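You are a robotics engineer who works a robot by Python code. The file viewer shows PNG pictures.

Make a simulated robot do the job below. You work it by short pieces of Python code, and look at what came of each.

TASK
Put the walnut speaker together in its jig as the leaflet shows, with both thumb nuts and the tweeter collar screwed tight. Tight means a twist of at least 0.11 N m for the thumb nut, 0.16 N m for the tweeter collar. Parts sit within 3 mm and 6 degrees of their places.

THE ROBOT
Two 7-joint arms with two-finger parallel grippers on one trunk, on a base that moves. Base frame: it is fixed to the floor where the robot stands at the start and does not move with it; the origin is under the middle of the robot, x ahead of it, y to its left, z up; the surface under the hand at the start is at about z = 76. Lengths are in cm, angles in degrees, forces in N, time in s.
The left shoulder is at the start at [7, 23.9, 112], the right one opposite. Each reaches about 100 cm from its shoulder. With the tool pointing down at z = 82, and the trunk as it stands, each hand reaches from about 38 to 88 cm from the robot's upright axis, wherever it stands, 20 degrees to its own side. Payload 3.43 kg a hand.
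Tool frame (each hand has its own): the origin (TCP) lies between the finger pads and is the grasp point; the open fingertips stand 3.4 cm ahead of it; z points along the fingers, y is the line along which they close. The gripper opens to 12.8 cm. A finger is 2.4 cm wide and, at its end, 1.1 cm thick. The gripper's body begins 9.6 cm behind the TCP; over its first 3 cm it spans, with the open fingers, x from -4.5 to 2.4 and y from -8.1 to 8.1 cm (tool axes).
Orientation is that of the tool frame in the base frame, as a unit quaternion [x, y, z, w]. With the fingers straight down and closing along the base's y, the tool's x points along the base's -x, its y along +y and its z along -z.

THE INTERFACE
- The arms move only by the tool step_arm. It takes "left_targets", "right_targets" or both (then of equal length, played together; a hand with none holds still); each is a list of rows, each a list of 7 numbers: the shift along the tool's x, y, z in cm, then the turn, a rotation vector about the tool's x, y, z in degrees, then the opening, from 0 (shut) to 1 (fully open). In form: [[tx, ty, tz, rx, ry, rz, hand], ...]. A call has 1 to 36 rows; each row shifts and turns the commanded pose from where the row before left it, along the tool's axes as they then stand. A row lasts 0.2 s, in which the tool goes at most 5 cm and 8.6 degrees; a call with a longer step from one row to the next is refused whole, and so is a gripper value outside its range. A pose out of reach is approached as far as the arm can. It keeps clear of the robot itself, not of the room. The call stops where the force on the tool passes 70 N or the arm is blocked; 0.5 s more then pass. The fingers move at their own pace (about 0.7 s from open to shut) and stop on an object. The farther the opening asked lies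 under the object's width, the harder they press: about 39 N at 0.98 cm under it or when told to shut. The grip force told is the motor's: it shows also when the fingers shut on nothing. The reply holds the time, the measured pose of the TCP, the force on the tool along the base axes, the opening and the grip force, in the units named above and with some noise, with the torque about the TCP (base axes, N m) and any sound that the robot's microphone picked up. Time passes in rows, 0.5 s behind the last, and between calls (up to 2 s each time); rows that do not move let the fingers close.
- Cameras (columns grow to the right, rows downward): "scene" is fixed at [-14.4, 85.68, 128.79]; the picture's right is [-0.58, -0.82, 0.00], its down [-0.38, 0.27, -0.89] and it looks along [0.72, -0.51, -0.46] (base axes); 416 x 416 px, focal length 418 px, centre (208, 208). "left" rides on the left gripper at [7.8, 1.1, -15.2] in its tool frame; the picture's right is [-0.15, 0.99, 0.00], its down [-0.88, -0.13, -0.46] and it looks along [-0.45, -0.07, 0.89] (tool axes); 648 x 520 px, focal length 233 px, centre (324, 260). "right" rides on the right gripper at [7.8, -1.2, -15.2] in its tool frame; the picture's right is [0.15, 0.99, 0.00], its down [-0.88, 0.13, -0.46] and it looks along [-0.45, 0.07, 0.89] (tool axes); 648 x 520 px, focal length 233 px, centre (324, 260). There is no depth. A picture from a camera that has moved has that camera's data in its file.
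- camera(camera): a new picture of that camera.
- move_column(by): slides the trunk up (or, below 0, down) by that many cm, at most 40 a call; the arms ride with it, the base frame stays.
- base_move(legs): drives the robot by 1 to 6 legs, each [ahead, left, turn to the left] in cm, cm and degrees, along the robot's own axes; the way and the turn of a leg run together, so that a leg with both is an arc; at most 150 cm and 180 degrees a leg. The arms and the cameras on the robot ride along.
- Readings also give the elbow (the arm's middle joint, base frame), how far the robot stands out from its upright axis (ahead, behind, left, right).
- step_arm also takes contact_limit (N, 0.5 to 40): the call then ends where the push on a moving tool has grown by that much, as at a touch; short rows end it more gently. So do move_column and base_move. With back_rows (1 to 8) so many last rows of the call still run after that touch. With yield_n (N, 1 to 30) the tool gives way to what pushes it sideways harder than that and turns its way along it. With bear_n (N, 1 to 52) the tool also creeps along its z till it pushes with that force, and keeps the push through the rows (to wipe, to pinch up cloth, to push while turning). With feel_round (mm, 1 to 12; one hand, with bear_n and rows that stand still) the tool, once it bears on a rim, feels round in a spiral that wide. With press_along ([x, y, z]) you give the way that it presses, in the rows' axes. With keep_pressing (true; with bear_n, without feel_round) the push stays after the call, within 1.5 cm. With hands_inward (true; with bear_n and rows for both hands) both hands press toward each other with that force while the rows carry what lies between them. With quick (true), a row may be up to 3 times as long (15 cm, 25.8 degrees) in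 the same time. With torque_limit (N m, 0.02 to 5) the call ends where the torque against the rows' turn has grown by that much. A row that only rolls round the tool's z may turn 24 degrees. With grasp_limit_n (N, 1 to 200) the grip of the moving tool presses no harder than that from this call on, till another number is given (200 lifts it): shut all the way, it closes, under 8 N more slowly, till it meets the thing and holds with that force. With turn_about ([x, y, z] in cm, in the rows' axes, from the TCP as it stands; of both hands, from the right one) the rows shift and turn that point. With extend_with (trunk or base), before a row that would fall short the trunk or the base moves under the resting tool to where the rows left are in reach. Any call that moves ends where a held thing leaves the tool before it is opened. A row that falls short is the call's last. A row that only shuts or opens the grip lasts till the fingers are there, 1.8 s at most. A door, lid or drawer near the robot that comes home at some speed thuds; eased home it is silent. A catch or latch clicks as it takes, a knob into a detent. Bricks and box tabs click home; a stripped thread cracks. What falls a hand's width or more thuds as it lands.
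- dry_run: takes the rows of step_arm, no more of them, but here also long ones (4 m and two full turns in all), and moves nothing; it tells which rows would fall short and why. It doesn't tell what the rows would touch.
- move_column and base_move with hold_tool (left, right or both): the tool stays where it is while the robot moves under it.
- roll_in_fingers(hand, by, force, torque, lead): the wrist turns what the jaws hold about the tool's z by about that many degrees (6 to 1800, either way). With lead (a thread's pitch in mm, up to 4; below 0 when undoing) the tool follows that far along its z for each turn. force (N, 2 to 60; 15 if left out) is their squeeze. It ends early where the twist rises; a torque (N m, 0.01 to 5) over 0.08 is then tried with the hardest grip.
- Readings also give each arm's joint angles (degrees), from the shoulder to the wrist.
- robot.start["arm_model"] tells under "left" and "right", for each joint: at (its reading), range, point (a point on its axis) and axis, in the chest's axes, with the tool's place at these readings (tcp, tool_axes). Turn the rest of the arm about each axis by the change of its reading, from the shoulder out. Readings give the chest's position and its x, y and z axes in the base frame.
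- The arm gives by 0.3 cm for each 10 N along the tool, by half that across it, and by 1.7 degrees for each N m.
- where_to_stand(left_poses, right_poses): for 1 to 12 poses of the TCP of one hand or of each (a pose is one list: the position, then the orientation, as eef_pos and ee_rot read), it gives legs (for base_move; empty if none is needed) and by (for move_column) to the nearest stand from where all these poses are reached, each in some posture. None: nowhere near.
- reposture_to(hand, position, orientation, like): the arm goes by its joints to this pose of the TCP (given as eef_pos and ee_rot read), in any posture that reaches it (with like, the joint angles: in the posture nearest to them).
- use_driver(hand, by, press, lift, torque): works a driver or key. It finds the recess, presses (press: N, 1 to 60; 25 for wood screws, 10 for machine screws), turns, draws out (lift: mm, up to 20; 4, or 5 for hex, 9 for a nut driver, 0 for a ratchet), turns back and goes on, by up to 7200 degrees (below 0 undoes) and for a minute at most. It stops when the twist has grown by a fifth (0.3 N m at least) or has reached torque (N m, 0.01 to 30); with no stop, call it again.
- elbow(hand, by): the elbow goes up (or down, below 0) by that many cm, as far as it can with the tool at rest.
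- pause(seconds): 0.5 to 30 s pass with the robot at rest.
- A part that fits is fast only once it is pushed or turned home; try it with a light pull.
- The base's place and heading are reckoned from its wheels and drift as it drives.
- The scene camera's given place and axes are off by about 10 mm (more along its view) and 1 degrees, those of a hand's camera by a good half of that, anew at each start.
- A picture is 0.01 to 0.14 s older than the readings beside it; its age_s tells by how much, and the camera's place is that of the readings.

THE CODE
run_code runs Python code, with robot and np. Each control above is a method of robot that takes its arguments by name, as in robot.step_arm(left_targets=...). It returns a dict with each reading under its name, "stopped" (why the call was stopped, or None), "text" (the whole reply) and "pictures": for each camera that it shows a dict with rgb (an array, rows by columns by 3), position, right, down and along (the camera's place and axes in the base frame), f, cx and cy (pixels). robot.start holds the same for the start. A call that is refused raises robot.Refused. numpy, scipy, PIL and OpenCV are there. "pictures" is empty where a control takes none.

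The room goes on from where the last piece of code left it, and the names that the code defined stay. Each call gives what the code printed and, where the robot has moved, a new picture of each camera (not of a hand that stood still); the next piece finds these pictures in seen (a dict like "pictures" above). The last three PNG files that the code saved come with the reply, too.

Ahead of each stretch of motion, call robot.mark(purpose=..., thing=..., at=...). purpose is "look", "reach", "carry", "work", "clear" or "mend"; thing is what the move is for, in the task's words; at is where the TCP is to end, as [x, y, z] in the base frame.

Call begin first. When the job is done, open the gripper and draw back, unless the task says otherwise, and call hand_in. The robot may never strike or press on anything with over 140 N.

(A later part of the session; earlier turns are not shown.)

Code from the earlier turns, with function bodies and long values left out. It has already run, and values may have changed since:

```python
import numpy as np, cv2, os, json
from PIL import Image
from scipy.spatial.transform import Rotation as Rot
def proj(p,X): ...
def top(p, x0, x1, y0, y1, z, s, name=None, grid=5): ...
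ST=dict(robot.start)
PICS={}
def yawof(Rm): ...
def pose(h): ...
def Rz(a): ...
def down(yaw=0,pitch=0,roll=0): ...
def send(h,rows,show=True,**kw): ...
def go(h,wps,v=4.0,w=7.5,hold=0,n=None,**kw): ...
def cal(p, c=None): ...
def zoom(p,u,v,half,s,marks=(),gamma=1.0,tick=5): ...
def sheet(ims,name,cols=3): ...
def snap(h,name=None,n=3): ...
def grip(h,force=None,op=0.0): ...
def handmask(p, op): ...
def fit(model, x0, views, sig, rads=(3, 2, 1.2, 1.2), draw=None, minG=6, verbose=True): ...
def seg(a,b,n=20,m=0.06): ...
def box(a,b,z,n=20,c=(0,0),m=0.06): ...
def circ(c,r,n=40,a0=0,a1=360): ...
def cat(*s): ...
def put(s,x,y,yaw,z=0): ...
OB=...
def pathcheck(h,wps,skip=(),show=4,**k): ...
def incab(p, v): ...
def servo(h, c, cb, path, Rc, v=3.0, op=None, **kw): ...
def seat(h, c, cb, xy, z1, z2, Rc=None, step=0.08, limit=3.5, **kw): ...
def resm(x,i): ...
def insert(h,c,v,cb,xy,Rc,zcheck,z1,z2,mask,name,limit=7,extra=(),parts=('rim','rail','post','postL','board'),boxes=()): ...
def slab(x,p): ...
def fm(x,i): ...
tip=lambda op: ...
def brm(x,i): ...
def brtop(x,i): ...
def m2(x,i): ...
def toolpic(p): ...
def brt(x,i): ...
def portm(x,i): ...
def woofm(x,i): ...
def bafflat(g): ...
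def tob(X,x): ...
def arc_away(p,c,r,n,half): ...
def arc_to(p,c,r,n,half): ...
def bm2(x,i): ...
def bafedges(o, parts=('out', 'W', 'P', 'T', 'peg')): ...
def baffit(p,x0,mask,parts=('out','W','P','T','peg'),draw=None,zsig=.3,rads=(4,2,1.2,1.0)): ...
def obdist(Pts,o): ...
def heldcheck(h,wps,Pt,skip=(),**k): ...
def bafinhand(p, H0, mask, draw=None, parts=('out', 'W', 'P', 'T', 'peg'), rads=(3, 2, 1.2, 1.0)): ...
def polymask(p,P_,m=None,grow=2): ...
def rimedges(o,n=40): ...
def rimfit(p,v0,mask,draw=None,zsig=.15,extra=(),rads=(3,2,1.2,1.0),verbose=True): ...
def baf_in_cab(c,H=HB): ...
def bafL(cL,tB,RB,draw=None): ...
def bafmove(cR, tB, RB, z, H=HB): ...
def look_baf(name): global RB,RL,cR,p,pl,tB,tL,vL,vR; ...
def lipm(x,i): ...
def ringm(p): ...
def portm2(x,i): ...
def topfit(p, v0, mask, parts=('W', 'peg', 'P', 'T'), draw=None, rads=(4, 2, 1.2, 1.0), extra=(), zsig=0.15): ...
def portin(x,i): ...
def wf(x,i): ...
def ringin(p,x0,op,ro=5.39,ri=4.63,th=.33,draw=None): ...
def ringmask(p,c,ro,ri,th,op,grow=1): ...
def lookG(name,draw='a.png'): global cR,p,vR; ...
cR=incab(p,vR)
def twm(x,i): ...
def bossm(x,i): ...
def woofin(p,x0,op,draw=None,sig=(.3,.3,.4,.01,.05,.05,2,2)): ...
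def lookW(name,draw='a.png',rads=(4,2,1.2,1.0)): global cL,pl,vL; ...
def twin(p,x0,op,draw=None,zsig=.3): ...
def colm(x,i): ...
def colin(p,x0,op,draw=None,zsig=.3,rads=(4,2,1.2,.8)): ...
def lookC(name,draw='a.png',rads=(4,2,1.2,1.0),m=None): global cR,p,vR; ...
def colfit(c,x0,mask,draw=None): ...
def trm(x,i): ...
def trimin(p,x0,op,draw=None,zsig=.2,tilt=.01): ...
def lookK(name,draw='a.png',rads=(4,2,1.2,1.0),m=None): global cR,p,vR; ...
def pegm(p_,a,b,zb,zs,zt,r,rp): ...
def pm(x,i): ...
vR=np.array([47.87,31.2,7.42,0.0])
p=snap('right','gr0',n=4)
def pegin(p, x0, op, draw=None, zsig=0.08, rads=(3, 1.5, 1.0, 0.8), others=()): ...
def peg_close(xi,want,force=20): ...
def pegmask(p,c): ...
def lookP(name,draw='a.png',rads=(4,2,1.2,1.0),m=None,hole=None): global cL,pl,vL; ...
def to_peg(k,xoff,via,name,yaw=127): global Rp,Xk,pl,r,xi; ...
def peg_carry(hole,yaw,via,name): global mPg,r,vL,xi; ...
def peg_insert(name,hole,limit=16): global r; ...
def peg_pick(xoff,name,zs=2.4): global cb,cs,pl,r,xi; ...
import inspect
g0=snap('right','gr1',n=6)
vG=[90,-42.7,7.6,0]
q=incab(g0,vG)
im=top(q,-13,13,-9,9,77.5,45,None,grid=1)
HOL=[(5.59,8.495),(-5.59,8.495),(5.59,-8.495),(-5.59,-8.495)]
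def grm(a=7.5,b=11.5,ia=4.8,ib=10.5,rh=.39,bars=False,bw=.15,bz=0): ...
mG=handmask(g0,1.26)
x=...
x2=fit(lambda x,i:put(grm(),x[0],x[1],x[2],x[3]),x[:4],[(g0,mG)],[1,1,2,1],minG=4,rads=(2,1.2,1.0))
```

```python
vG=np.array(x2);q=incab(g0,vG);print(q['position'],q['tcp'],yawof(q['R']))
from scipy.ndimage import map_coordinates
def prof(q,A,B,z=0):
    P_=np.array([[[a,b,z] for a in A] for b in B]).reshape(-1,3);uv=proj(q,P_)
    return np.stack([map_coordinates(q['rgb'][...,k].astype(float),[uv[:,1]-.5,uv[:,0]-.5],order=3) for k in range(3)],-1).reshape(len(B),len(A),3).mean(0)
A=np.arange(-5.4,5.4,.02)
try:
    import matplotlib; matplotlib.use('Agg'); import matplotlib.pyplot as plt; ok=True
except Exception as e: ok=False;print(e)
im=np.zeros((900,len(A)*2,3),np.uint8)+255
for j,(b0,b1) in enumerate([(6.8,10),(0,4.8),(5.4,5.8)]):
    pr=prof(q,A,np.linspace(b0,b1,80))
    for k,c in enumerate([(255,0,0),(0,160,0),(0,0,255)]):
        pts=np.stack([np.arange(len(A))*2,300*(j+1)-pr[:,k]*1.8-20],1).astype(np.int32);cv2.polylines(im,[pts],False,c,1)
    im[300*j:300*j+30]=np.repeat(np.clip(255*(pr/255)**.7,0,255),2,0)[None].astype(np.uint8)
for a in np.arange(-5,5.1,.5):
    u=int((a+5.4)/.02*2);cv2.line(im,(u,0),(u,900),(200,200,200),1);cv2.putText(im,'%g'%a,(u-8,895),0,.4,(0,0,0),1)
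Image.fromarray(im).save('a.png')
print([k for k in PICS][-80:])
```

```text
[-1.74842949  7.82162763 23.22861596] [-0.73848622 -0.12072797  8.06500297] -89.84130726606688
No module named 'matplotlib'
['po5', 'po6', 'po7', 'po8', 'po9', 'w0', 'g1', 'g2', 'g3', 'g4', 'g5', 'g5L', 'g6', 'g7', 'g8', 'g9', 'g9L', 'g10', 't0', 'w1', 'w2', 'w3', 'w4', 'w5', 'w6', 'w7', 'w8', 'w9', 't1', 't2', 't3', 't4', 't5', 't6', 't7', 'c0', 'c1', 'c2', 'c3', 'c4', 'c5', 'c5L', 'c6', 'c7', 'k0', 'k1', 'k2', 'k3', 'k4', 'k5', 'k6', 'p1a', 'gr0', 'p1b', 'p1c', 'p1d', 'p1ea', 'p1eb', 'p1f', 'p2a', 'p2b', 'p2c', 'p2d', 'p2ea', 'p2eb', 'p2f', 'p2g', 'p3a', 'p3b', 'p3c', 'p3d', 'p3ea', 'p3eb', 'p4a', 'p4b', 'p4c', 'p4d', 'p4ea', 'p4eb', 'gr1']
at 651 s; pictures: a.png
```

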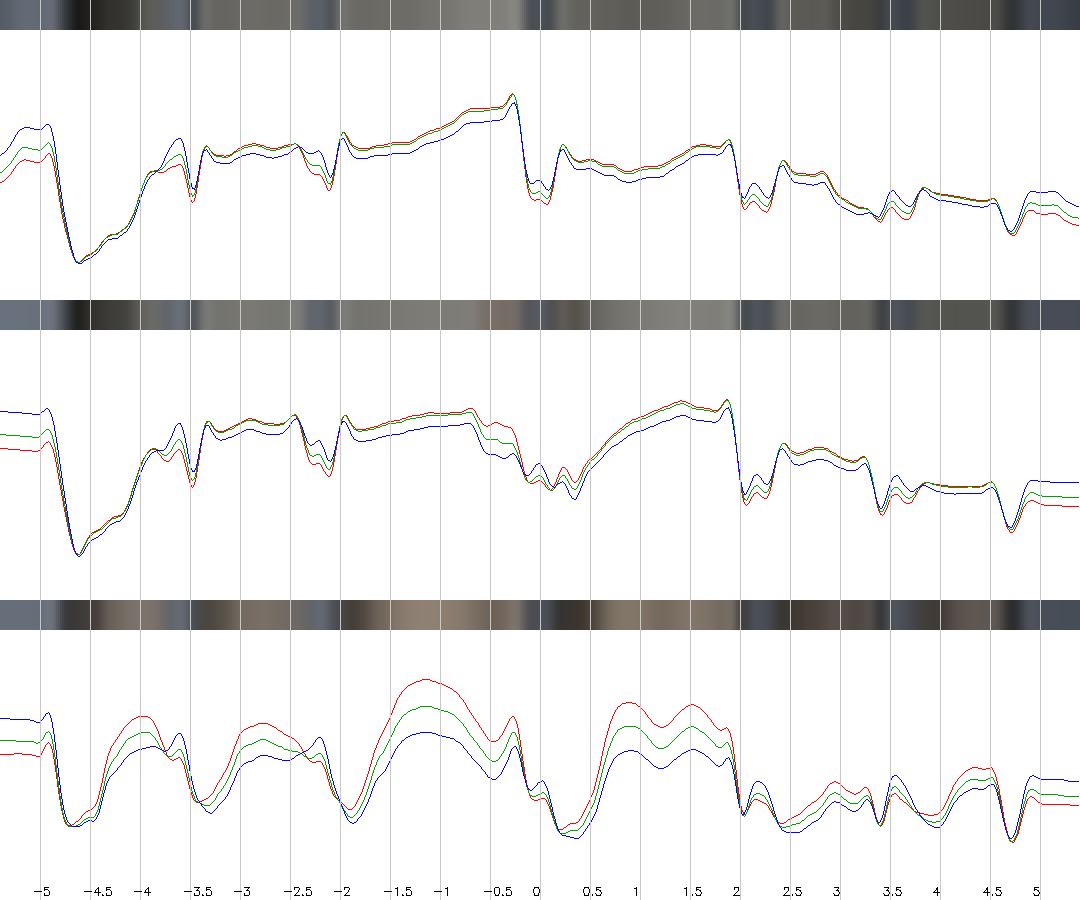

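```python
p0,R0=pose('left')
wl=[(p0+[0,0,3.0],R0,2.0),(p0+[-0.6,6,5.2],down(138),2.0),((41,57,96),down(187.5),2.0)]
pathcheck('left',wl,skip=('top',))
robot.mark(purpose='clear',thing='grille peg',at=[41,57,96])
r=send('left',[[0,0,0,0,0,0,2.0/12.8]],show=False)
r=go('left',wl)
pl=snap('left','p4f',n=6)
mL0=handmask(pl,2.0)
ex=[circ((-3.59,-5.4,87.15),1.27,16),circ((0,4,87.58),3.804,40),circ((2.2,-5.6,88.2),1.59,16),circ((0,4,88.0),6.02,50),circ((0,4,88.0),4.765,40)]
vL=topfit(pl,[47.55,31.3,7.42,0],mL0,parts=(),extra=ex,draw='a.png')
```

```text
12 rows; ik 0 [ 108.   63. -102.  107.  -81.   92.   29.] every row is in reach
    ((2.6, 'fing', 'cN'), 0, [43.0, 22.0, 93.0])
    ((3.5, 'fing', 'peg2'), 5, [42.0, 38.0, 96.0])
    ((3.5, 'fing', 'peg2'), 6, [42.0, 41.0, 96.0])
    ((4.1, 'fing', 'peg2'), 4, [42.0, 34.0, 96.0])
t 654.9 stopped: None
  left [41.15, 57.09, 95.96] yaw -173.0 z [ 0.002 -0.002 -1.   ] F [0.5, 0.1, -0.1] T [0.01, 0.02, -0.02] open 1.99 grip 0.1 q [120.1, 61.7, -119.1, 108.1, -77.3, 83.6, 27.2]
Traceback (most recent call last):
  File "code191", line 10, in <module>
    vL=topfit(pl,[47.55,31.3,7.42,0],mL0,parts=(),extra=ex,draw='a.png')
  File "code123", line 9, in topfit
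    o=incab(p,v0)['position'];B_=bafedges(o-[0,0,86.87],parts);M=cat(box(7.5,11.5,86.8,24,m=.03),box(6.47,10.47,86.83,24,m=.03),(B_[0]+[0,0,86.87],B_[1]),*extra)
                                 ~~~~~~~~^^^^^^^^^^^^^^^^^^^^^
  File "code109", line 13, in bafedges
    return cat(*S_)
  File "code18", line 53, in cat
    def cat(*s): return np.vstack([a for a,b in s]),np.vstack([b for a,b in s])
                        ~~~~~~~~~^^^^^^^^^^^^^^^^^^
ValueError: need at least one array to concatenate
at 655 s; pictures: scene, left
```

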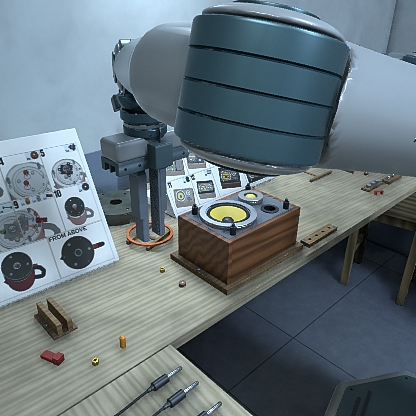

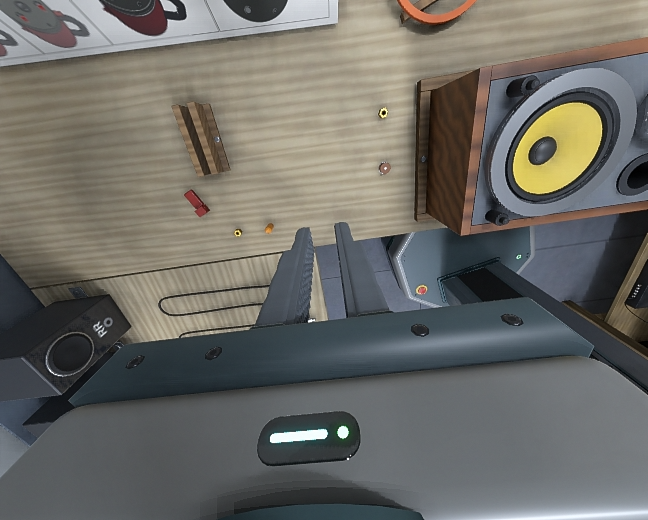

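```python
vL=topfit(pl,[47.55,31.3,7.42,0],mL0,parts=('P',),extra=ex,draw=None)
q=incab(pl,vL)
def pegdraw(q,c,half=24,s=16):
    uv=proj(q,np.array([[*c,88.0]]))[0];im=zoom(q,*uv,half,s,gamma=.55);x0_,y0_=int(round(uv[0]-half)),int(round(uv[1]-half))
    for z,r_,col in((86.9,.6,(255,0,0)),(88.6,.6,(0,255,0)),(89.3,.3,(255,255,0))):
        for a in proj(q,circ((*c,z),r_,24)[0]): cv2.circle(im,(int((a[0]-x0_)*s),int((a[1]-y0_)*s)),1,col,-1)
    return im
ims=[pegdraw(q,c) for c in HOL[:2]]
sheet(ims,'a.png',2)
sc=snap('scene','sc_pegs',n=8)
Image.fromarray(zoom(sc,240,215,60,9,gamma=.7)).save('b.png')
```

```text
fit [47.598, 31.234, 7.19, 0.0] n 258 med|e| 0.29
at 655 s; pictures: a.png, b.png
```

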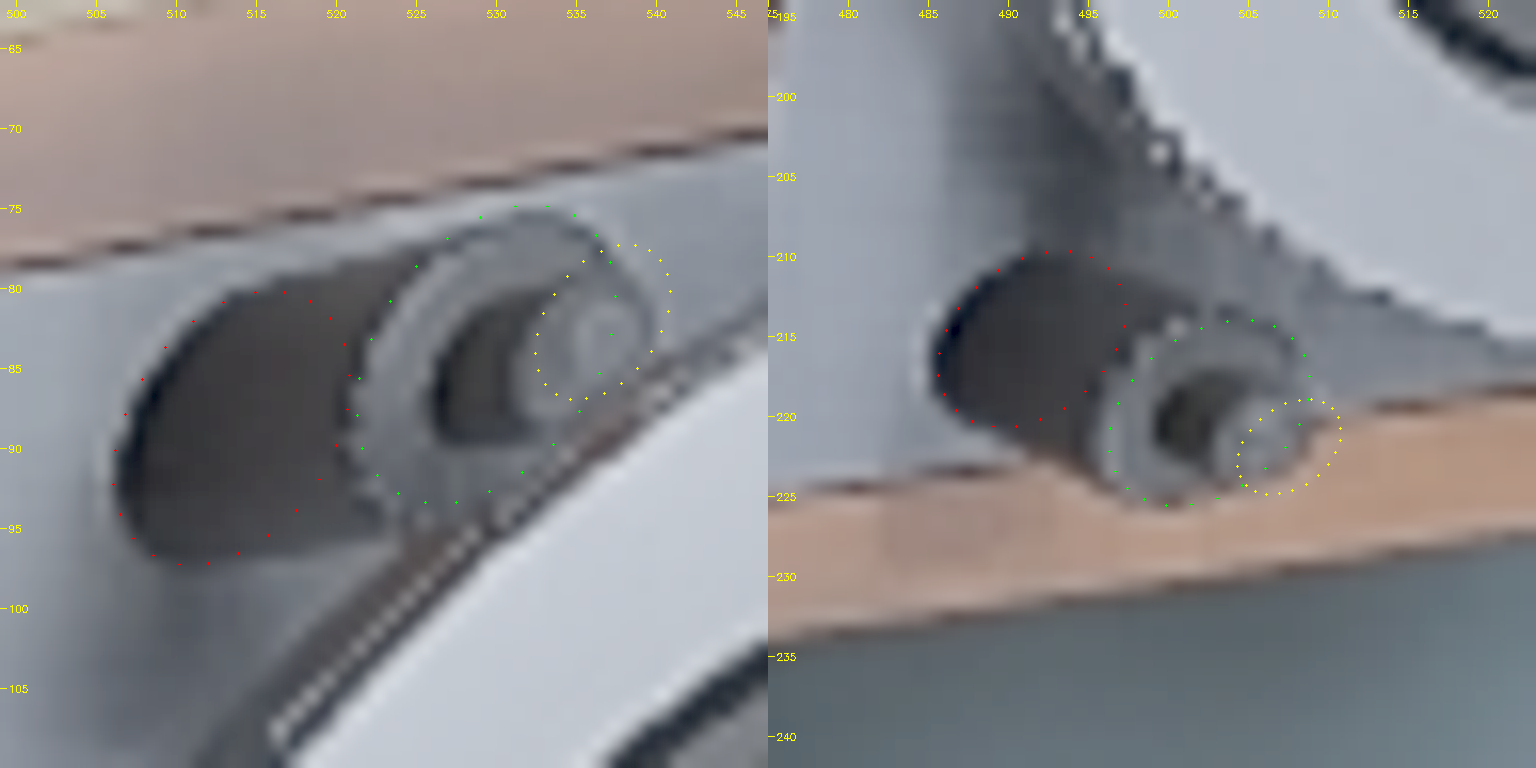

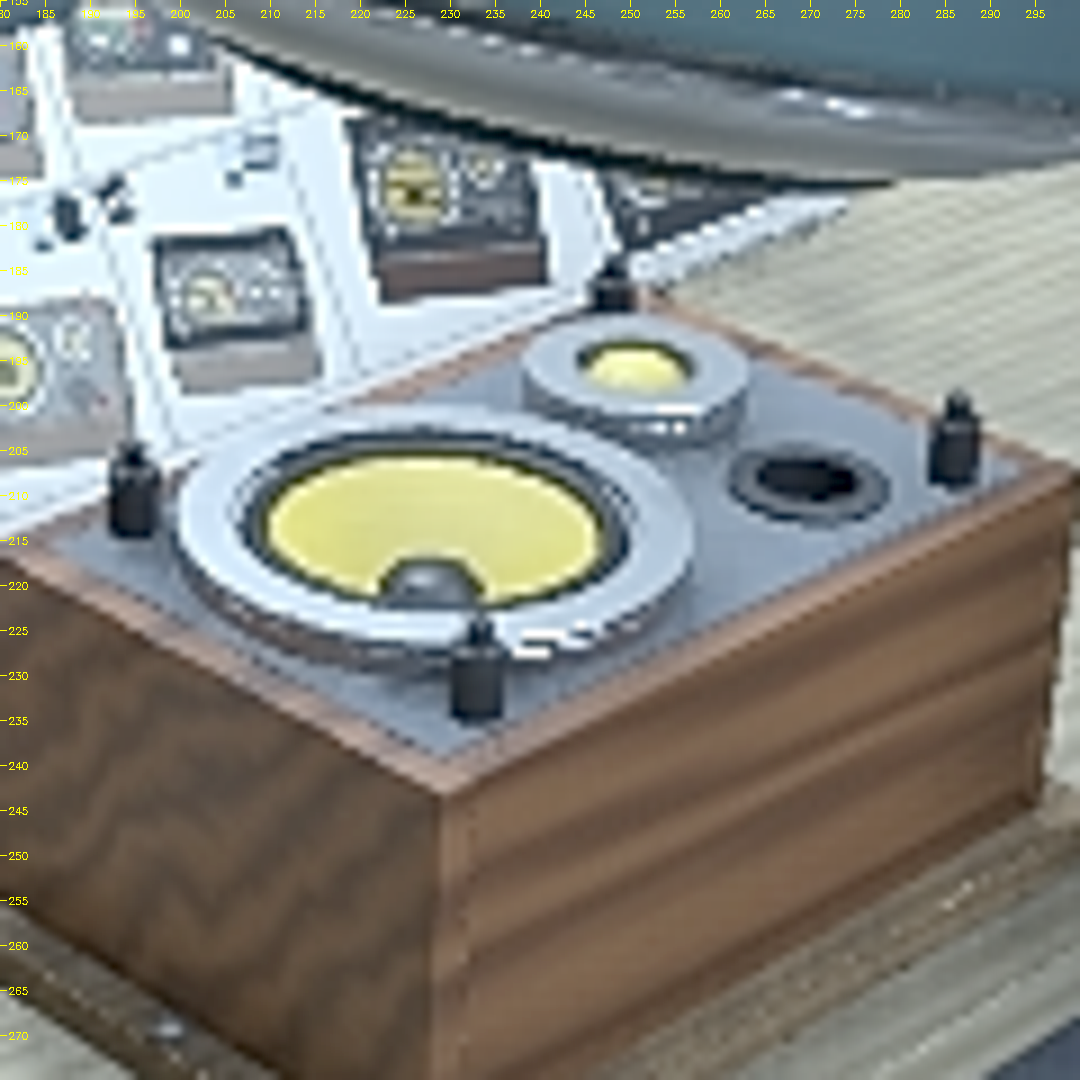

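```python
cG=incab(g0,vG)
Rg=down(-90)
tgt=Rz(vG[2])@np.array([0,0,2.92])+[vG[0],vG[1],vG[3]]
pathcheck('right',[(tgt,down(vG[2]-90),1.26)],skip=('grille',))
robot.mark(purpose='reach',thing='grille',at=tgt.round(2).tolist())
r=servo('right',cG,np.zeros(3),[(-0.15,-0.02,5.6),(0,0,4.1)],Rg,v=2.0)
def lookG(name,op,draw='a.png',rads=(3,2,1.2,1.0)):
    global p,vG,cG
    p=snap('right',name,n=4);m=handmask(p,op)
    vG=fit(lambda x,i:put(grm(),*x),vG,[(p,m)],[1,1,2,1],minG=4,rads=rads,draw=draw);cG=incab(p,vG)
    print('tcp',cG['tcp'].round(3),'tip',(cG['tcp']+cG['R']@[0,0,3.4]).round(3),cG['R'][:,2].round(4),round(yawof(cG['R']),2))
lookG('gr2',1.26)
```

```text
3 rows; ik 0 [ 82.  59. -91.  44. -87.  82.  -1.] every row is in reach
    ((3.9, 'cam', 'wall'), 2, [90.0, -43.0, 81.0])
    ((4.0, 'cam', 'wall'), 1, [90.0, -43.0, 82.0])
    ((4.1, 'cam', 'wall'), 0, [90.0, -43.0, 84.0])
t 656.8 stopped: None
  right [90.27, -43.23, 81.78] yaw -172.5 z [ 0.004  0.    -1.   ] F [-0.5, 0.2, 0.8] T [0.02, -0.05, 0.02] open 1.26 grip 0.0 q [78.3, 60.1, -79.6, 45.5, -94.3, 85.7, -0.5]
fit [90.265, -43.19, -82.68, 77.668] n 216 med|e| 0.19
tcp [0.124 0.032 4.041] tip [0.121 0.043 0.641] [-7.0e-04  3.3e-03 -1.0e+00] -89.86
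at 657 s; pictures: scene, right, a.png
```

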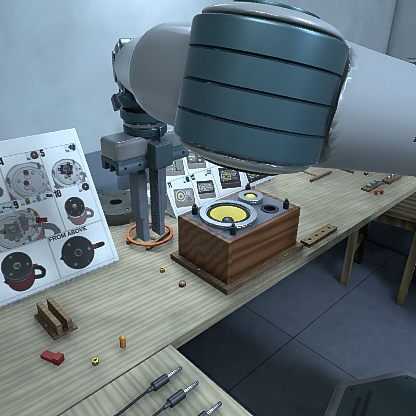

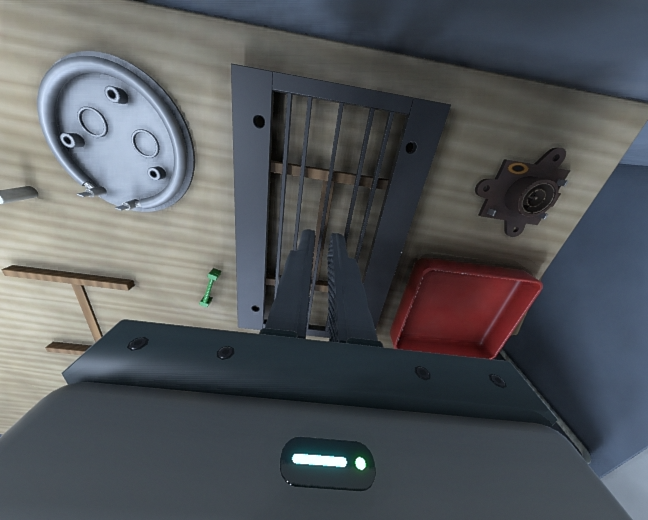

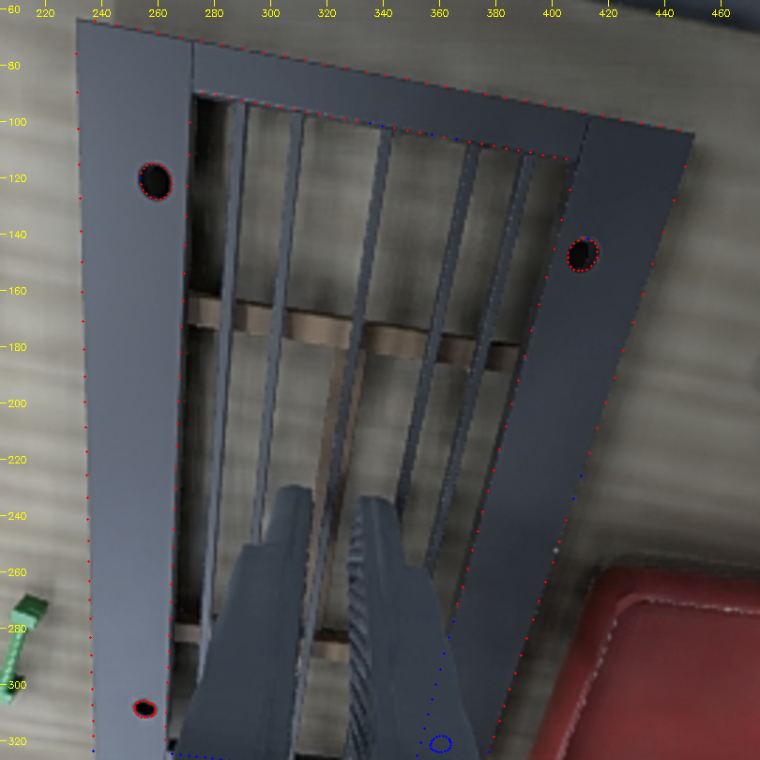

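```python
r=seat('right',cG,np.array([0,0,3.4]),(0.025,0.01),0.1,-0.47,Rc=cG['R'],step=.2,limit=3.0)
lookG('gr3',1.26)
Image.fromarray(zoom(p,322,232,40,10,gamma=.6)).save('b.png')
```

```text
t 658.3 stopped: None
  right [90.2, -43.09, 80.57] yaw -172.5 z [ 0.004 -0.002 -1.   ] F [-0.3, -0.7, -0.4] T [0.02, -0.01, -0.01] open 1.26 grip 0.1 q [77.1, 59.9, -79.5, 45.4, -94.1, 84.6, -0.4]
fit [90.125, -43.186, -82.669, 77.686] n 217 med|e| 0.18
tcp [ 0.022 -0.018  2.931] tip [ 0.021 -0.006 -0.469] [-2.0e-04  3.7e-03 -1.0e+00] -89.83
at 658 s; pictures: scene, right, a.png, b.png
```

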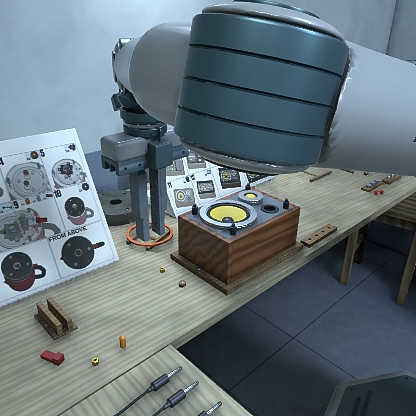

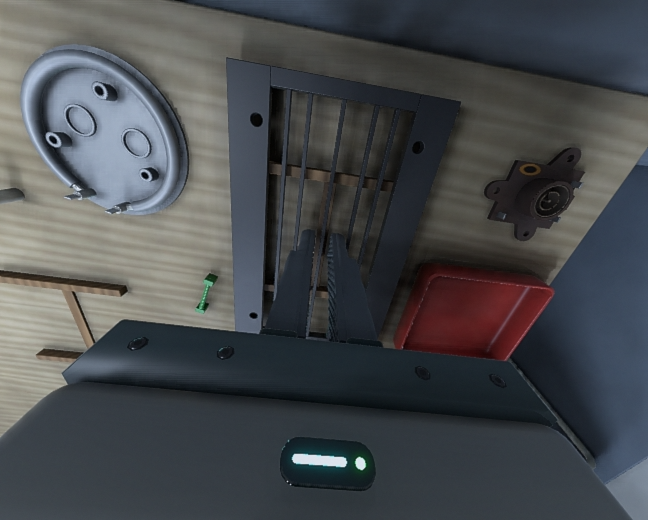

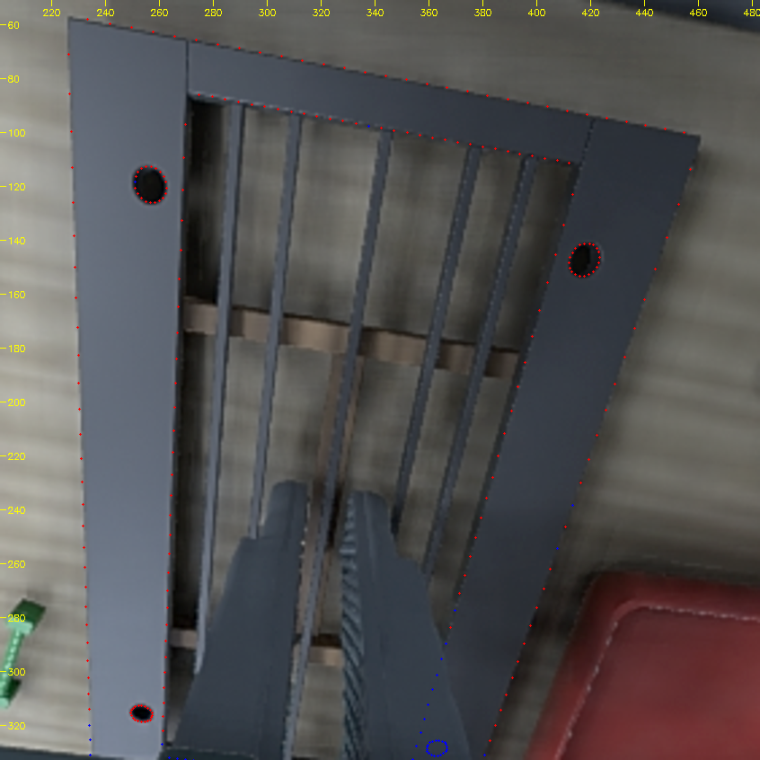

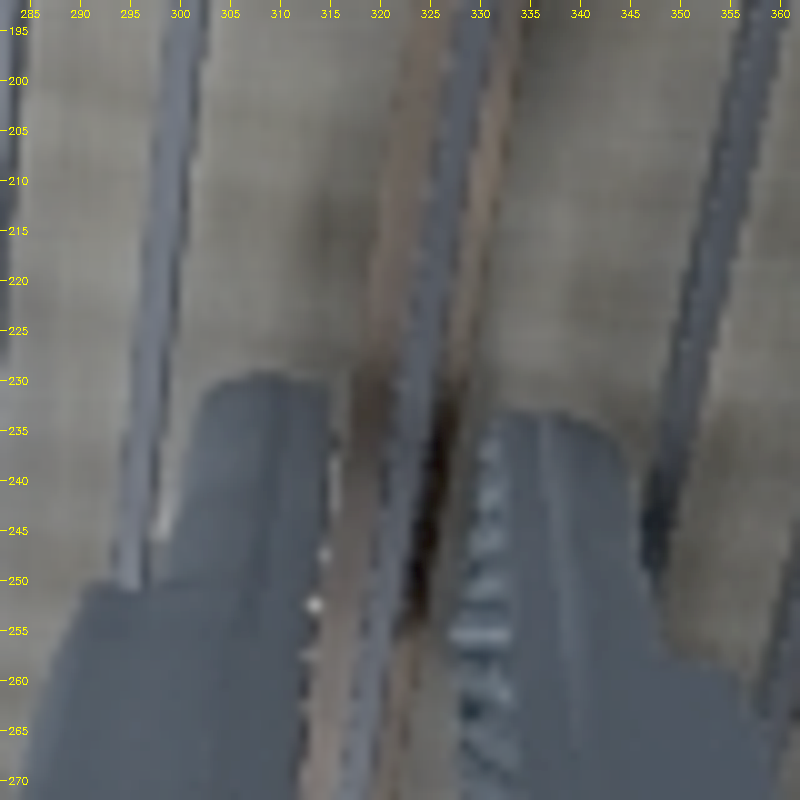

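```python
r=grip('right',force=39)
lookG('gr4',0.3,draw=None)
print(ST['right_gripper_opening'] if 'right_gripper_opening' in ST else [k for k in ST if 'right' in k])
print({k:v for k,v in OB.items()})
```

```text
t 658.9 stopped: None
  right [90.18, -43.07, 80.62] yaw -172.5 z [ 0.002  0.    -1.   ] F [0.0, -0.2, 0.3] T [0.01, -0.01, 0.03] open 0.22 grip 38.9 q [77.2, 59.8, -79.5, 45.1, -94.1, 84.7, -0.6]
fit [90.275, -43.165, -82.535, 77.72] n 216 med|e| 0.15
tcp [-0.007 -0.011  2.914] tip [-0.008 -0.001 -0.486] [-5.0e-04  2.8e-03 -1.0e+00] -90.03
['right_eef_pos', 'right_ee_rot', 'right_force', 'right_torque', 'right_opening', 'right_grasp_force', 'right_joint angles', 'right_elbow', 'right_mean force', "right joints allow a turn about the tool's z of", 'stopped in row 17 (right hand)', 'stopped in row 11 (right hand)', 'stopped in row 9 (right hand)', 'stopped in row 16 (right hand)', 'stopped in row 19 (right hand)', 'stopped in row 18 (right hand)', 'stopped in row 7 (right hand)', 'stopped in row 12 (right hand)', 'stopped in row 6 (right hand)', 'right hand out of reach, approached as far as the arm can', 'stopped in row 15 (right hand)']
{'kleaf': (array([66.15897679, 76.86704173, 89.0769836 ]), array([[ 0.49852638, -0.07671903, -0.86347301],
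       [ 0.03835951,  0.99705275, -0.06644063],
       [ 0.8660254 ,  0.        ,  0.5       ]]), array([15.2 , 21.2 ,  0.25])), 'sleaf': (array([80.44306749, 14.51318365, 89.0769836 ]), array([[ 0.49560777, -0.13225639, -0.85841784],
       [ 0.0661282 ,  0.99121554, -0.11453739],
       [ 0.8660254 ,  0.        ,  0.5       ]]), array([15.2 , 21.2 ,  0.25])), 'kstrut': (array([70.25, 64.85, 84.  ]), array([[ 0.99705275, -0.07671903,  0.        ],
       [ 0.07671903,  0.99705275,  0.        ],
       [ 0.        ,  0.        ,  1.        ]]), array([7.5, 0.3, 8. ])), 'wall': (array([ 95.81222682,  60.41870248, 100.        ]), array([[ 0.99121554, -0.13225639,  0.        ],
       [ 0.13225639,  0.99121554,  0.        ],
       [ 0.        ,  0.        ,  1.        ]]), array([  5., 200., 100.])), 'disc': (array([81.85, 45.55, 77.5 ]), 7.3, 1.5, None), 'driver': (array([85.3, 73. , 77.5]), array([[ 0.9961947 , -0.08715574,  0.        ],
       [ 0.08715574,  0.9961947 ,  0.        ],
       [ 0.        ,  0.        ,  1.        ]]), array([1.7, 8.3, 1.6])), 'cN': (array([40.85909127, 30.34237339, 81.4       ]), array([[ 0.99155839, -0.12966094,  0.        ],
       [ 0.12966094,  0.99155839,  0.        ],
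       [ 0.        ,  0.        ,  1.        ]]), array([ 0.5, 11.5,  5.4])), 'cF': (array([54.74090873, 32.15762661, 81.4       ]), array([[ 0.99155839, -0.12966094,  0.        ],
       [ 0.12966094,  0.99155839,  0.        ],
       [ 0.        ,  0.        ,  1.        ]]), array([ 0.5, 11.5,  5.4])), 'cR': (array([49.22627038, 20.34285772, 81.4       ]), array([[ 0.99155839, -0.12966094,  0.        ],
       [ 0.12966094,  0.99155839,  0.        ],
       [ 0.        ,  0.        ,  1.        ]]), array([7.5, 0.5, 5.4])), 'cL': (array([46.37372962, 42.15714228, 81.4       ]), array([[ 0.99155839, -0.12966094,  0.        ],
       [ 0.12966094,  0.99155839,  0.        ],
       [ 0.        ,  0.        ,  1.        ]]), array([7.5, 0.5, 5.4])), 'kettle': (array([ 63., -54.,  87.]), 8, 11.0, None), 'ctrl': (array([66.7, 10.2, 77. ]), 3.3, 1.0, None), 'tube': (array([ 87.3 , -17.65,  77.2 ]), 0.6, 1.3, None), 'heater': (array([ 93.2, -25.6,  77.2]), 5.6, 1.2, None), 'top': (array([47.86483047, 30.75422081, 87.4       ]), array([[ 0.99155839, -0.12966094,  0.        ],
       [ 0.12966094,  0.99155839,  0.        ],
       [ 0.        ,  0.        ,  1.        ]]), array([5. , 8.5, 0.9])), 'grille': (array([ 90. , -42.8,  76.9]), array([[ 0.99121554, -0.13225639,  0.        ],
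       [ 0.13225639,  0.99121554,  0.        ],
       [ 0.        ,  0.        ,  1.        ]]), array([11.5,  7.5,  0.9])), 'peg1': (array([52.24069337, 40.40305099, 88.2       ]), 0.65, 1.3, None), 'peg2': (array([41.15507058, 38.95344163, 88.2       ]), 0.65, 1.3, None), 'peg3': (array([54.44492942, 23.54655837, 88.2       ]), 0.65, 1.3, None)}
at 659 s; pictures: scene, right
```

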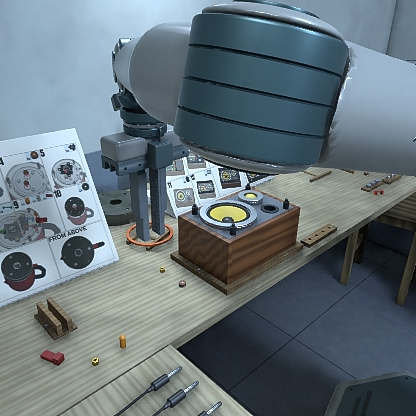

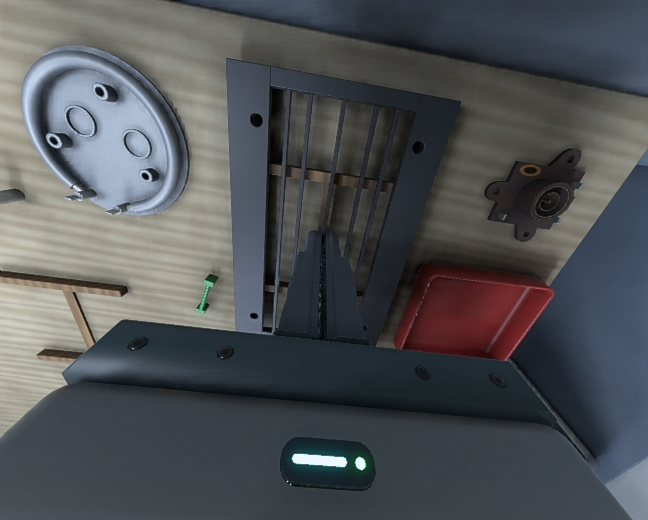

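```python
HG=(cG['tcp'].copy(),cG['R'].copy())
Pg=np.array([[a,b,z] for a in np.linspace(-7.5,7.5,7) for b in np.linspace(-11.5,11.5,11) for z in(0,-.6)])
PtG=(Pg-HG[0])@HG[1]
p0,R0=pose('right')
endG=np.array([47.87,31.2,0])+[0,0,95.6]
wG=[(p0+[-0.3,0,3.0],R0,0),((85,-36.5,90),down(-168),0),((69,-20,96),down(-145),0),((54,7,97.5),down(-105),0),((48.4,26.5,96.8),down(-84),0),(endG,down(-82.58),0)]
pathcheck('right',wG,skip=('grille',),v=3.5,w=6)
heldcheck('right',wG,PtG,skip=('grille',),v=3.5,w=6)
print(ST['left_elbow'],ST['right_elbow'])
```

```text
28 rows; ik 0 [ 107.   -1. -100.   91.  -72.   80.   14.] every row is in reach
    ((3.9, 'fing', 'top'), 27, [48.0, 31.0, 96.0])
    ((4.0, 'cam', 'wall'), 0, [90.0, -43.0, 82.0])
    ((4.3, 'cam', 'wall'), 1, [90.0, -43.0, 84.0])
    ((4.3, 'fing', 'top'), 26, [48.0, 30.0, 96.0])
[('peg1', (2.6, 27)), ('peg2', (2.6, 27)), ('peg3', (2.6, 27)), ('wall', (2.7, 0)), ('top', (3.8, 27))]
[8.09, 65.5, 122.68] [56.11, -44.1, 107.58]
at 659 s; pictures: scene
```

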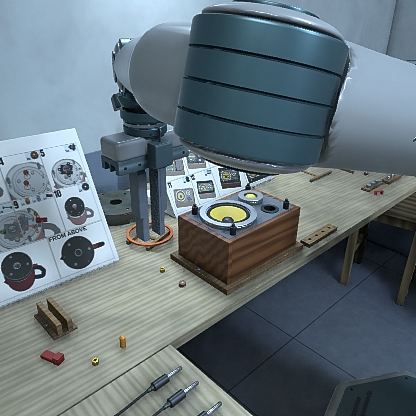

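```python
robot.mark(purpose='carry',thing='grille',at=[47.87,31.2,92.1])
r=go('right',wG[:1],v=1.2)
def grinhand(p,H0,mask,draw=None,rads=(3,2,1.2,1.0)):
    t=toolpic(p);M=grm()
    def m(x,i):
        Rm=Rot.from_rotvec(np.radians(x[3:])).as_matrix()@H0[1];return (M[0]-H0[0]-x[:3])@Rm,M[1]@Rm
    x=fit(m,np.zeros(6),[(t,mask)],[.3,.3,.3,3,3,3],minG=4,rads=rads,draw=draw)
    return H0[0]+x[:3],Rot.from_rotvec(np.radians(x[3:])).as_matrix()@H0[1]
mH=handmask(p,0.3)
H4=grinhand(cal(PICS['gr4']),HG,mH)
p=snap('right','gr5',n=4)
H5=grinhand(p,HG,mH,draw='a.png')
```

```text
t 660.4 stopped: None
  right [89.78, -43.04, 83.45] yaw -172.5 z [ 0.004  0.    -1.   ] F [-0.6, 0.8, -1.0] T [-0.02, 0.0, -0.04] open 0.22 grip 39.1 q [79.7, 61.4, -79.3, 48.2, -94.8, 87.7, 0.9]
fit [0.014, 0.02, 0.003, -0.231, 0.132, 0.002] n 217 med|e| 0.15
fit [0.022, 0.02, 0.012, -0.19, 0.154, -0.012] n 212 med|e| 0.17
at 660 s; pictures: scene, right, a.png
```

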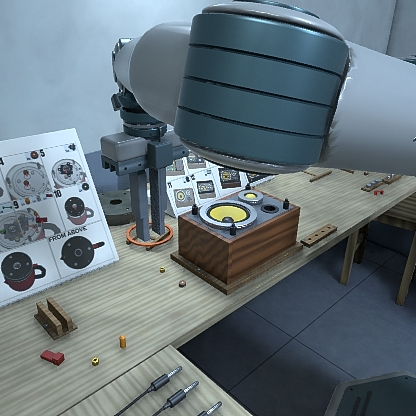

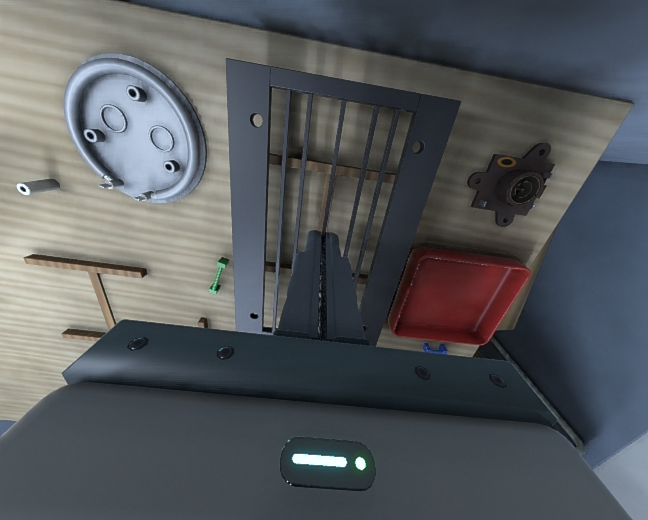

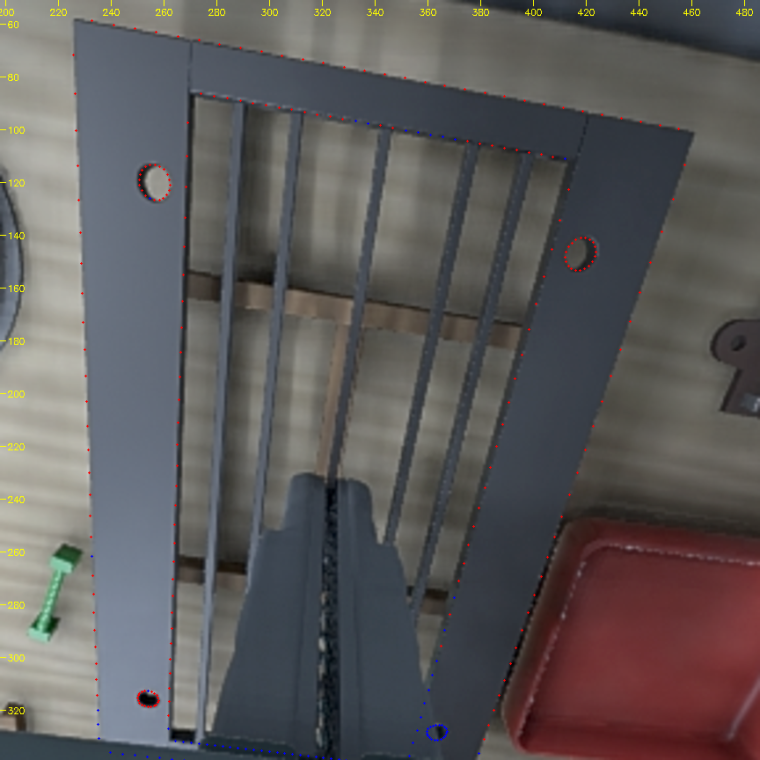

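```python
r=go('right',wG[1:],v=3.5,w=6)
p=snap('right','gr6',n=6)
H6=grinhand(p,HG,mH)
Image.fromarray(zoom(p,335,195,150,4,gamma=.7,tick=20)).save('a.png')
```

```text
t 667.0 stopped: None
  right [48.21, 31.37, 95.67] yaw -82.8 z [-0.001 -0.002 -1.   ] F [-0.6, -0.8, -1.8] T [-0.03, -0.01, -0.03] open 0.22 grip 39.4 q [93.3, -0.7, -82.9, 91.7, -86.7, 96.9, 17.6]
fit [0.008, 0.009, 0.025, -0.359, 0.092, -0.053] n 209 med|e| 0.25
at 667 s; pictures: scene, right, a.png
```

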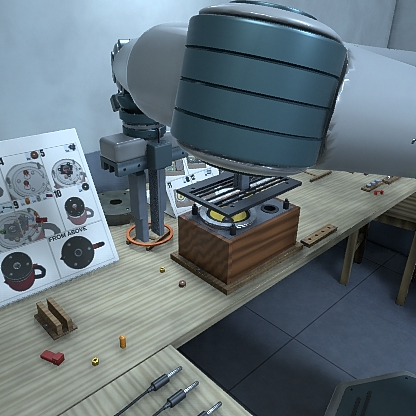

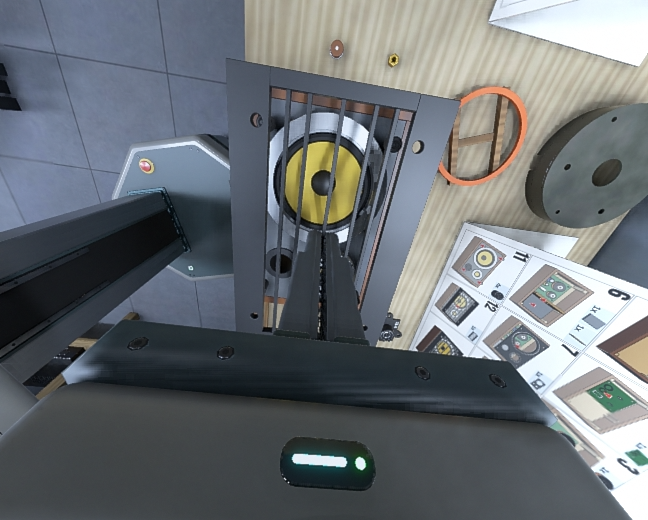

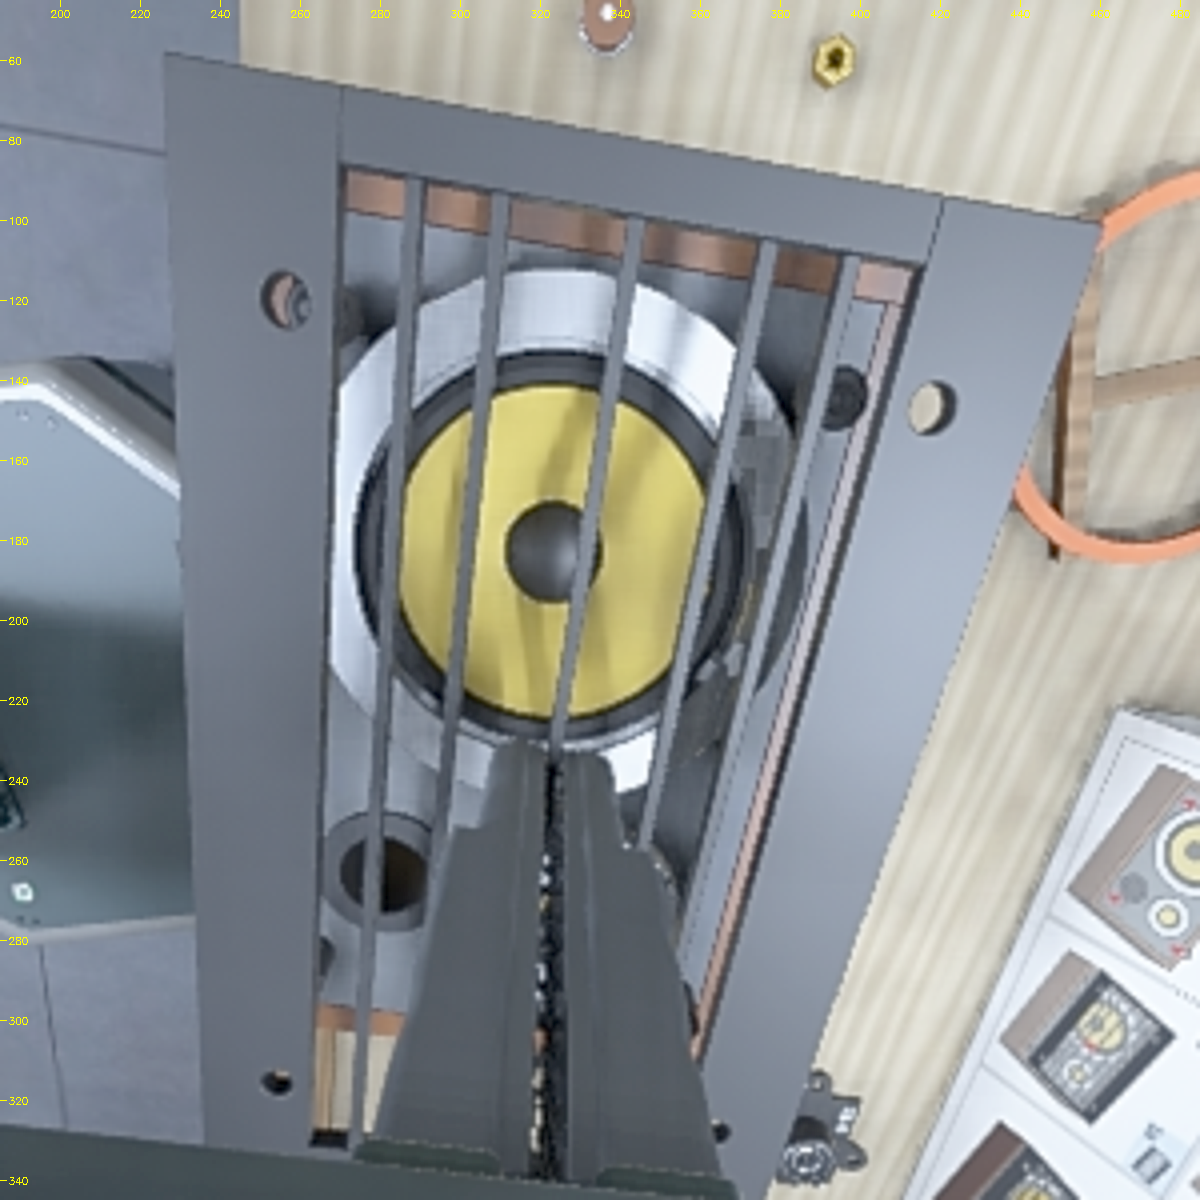

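```python
t=toolpic(p);HGf=H5
def slab(a0,a1,b0,b1): return (np.array([[a,b,z] for a in(a0,a1) for b in(b0,b1) for z in(0,-.6)])-HGf[0])@HGf[1]
mGr=handmask(p,0.3)
for s in [slab(-7.5,-4.8,-11.5,11.5),slab(4.8,7.5,-11.5,11.5),slab(-5,5,10.5,11.5),slab(-5,5,-11.5,-10.5)]+[slab(c-.15,c+.15,-10.5,10.5) for c in(0,2.2,-2.2,3.6,-3.6)]:
    mGr=polymask(t,s,mGr,grow=1)
def cabm():
    return cat(box(6.47,10.47,86.83,70,m=.02),circ((-3.59,-5.4,87.15),1.27,30),circ((0,4,87.58),3.804,90),circ((0,4,88.0),6.02,90),circ((0,4,88.0),4.765,90),*[circ((x,y,88.6),.6,16) for x,y in HOL[:1]])
def lookF(name,draw='a.png',rads=(4,2,1.2,1.0),new=True):
    global p,vR,cR,tG,RG,HN
    if new: p=snap('right',name,n=6)
    M=cabm();vR=fit(lambda x,i:put(M,*x),vR,[(p,mGr)],[1,1,1,.15],minG=4,rads=rads,draw=draw);cR=incab(p,vR)
    HN=grinhand(p,HG,mH)
    for H in(HG,HN):
        tG,RG=baf_in_cab(cR,H);print('grille top centre',tG.round(3),'rotvec',np.degrees(Rot.from_matrix(RG).as_rotvec()).round(2))
vR=np.array([47.87,31.2,7.42,0]);lookF('gr6',new=False)
pl=snap('left','gr6L',n=6)
Image.fromarray(zoom(pl,560,150,88,6,gamma=.7,tick=20)).save('b.png')
```

```text
fit [47.97, 31.238, 7.265, 0.021] n 259 med|e| 0.29
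fit [0.008, 0.009, 0.025, -0.359, 0.092, -0.053] n 209 med|e| 0.25
grille top centre [ 4.5700e-01 -2.6000e-02  9.2813e+01] rotvec [-0.18  0.03  0.  ]
grille top centre [ 4.5400e-01 -1.7000e-02  9.2788e+01] rotvec [ 0.18 -0.06  0.06]
at 667 s; pictures: a.png, b.png
```

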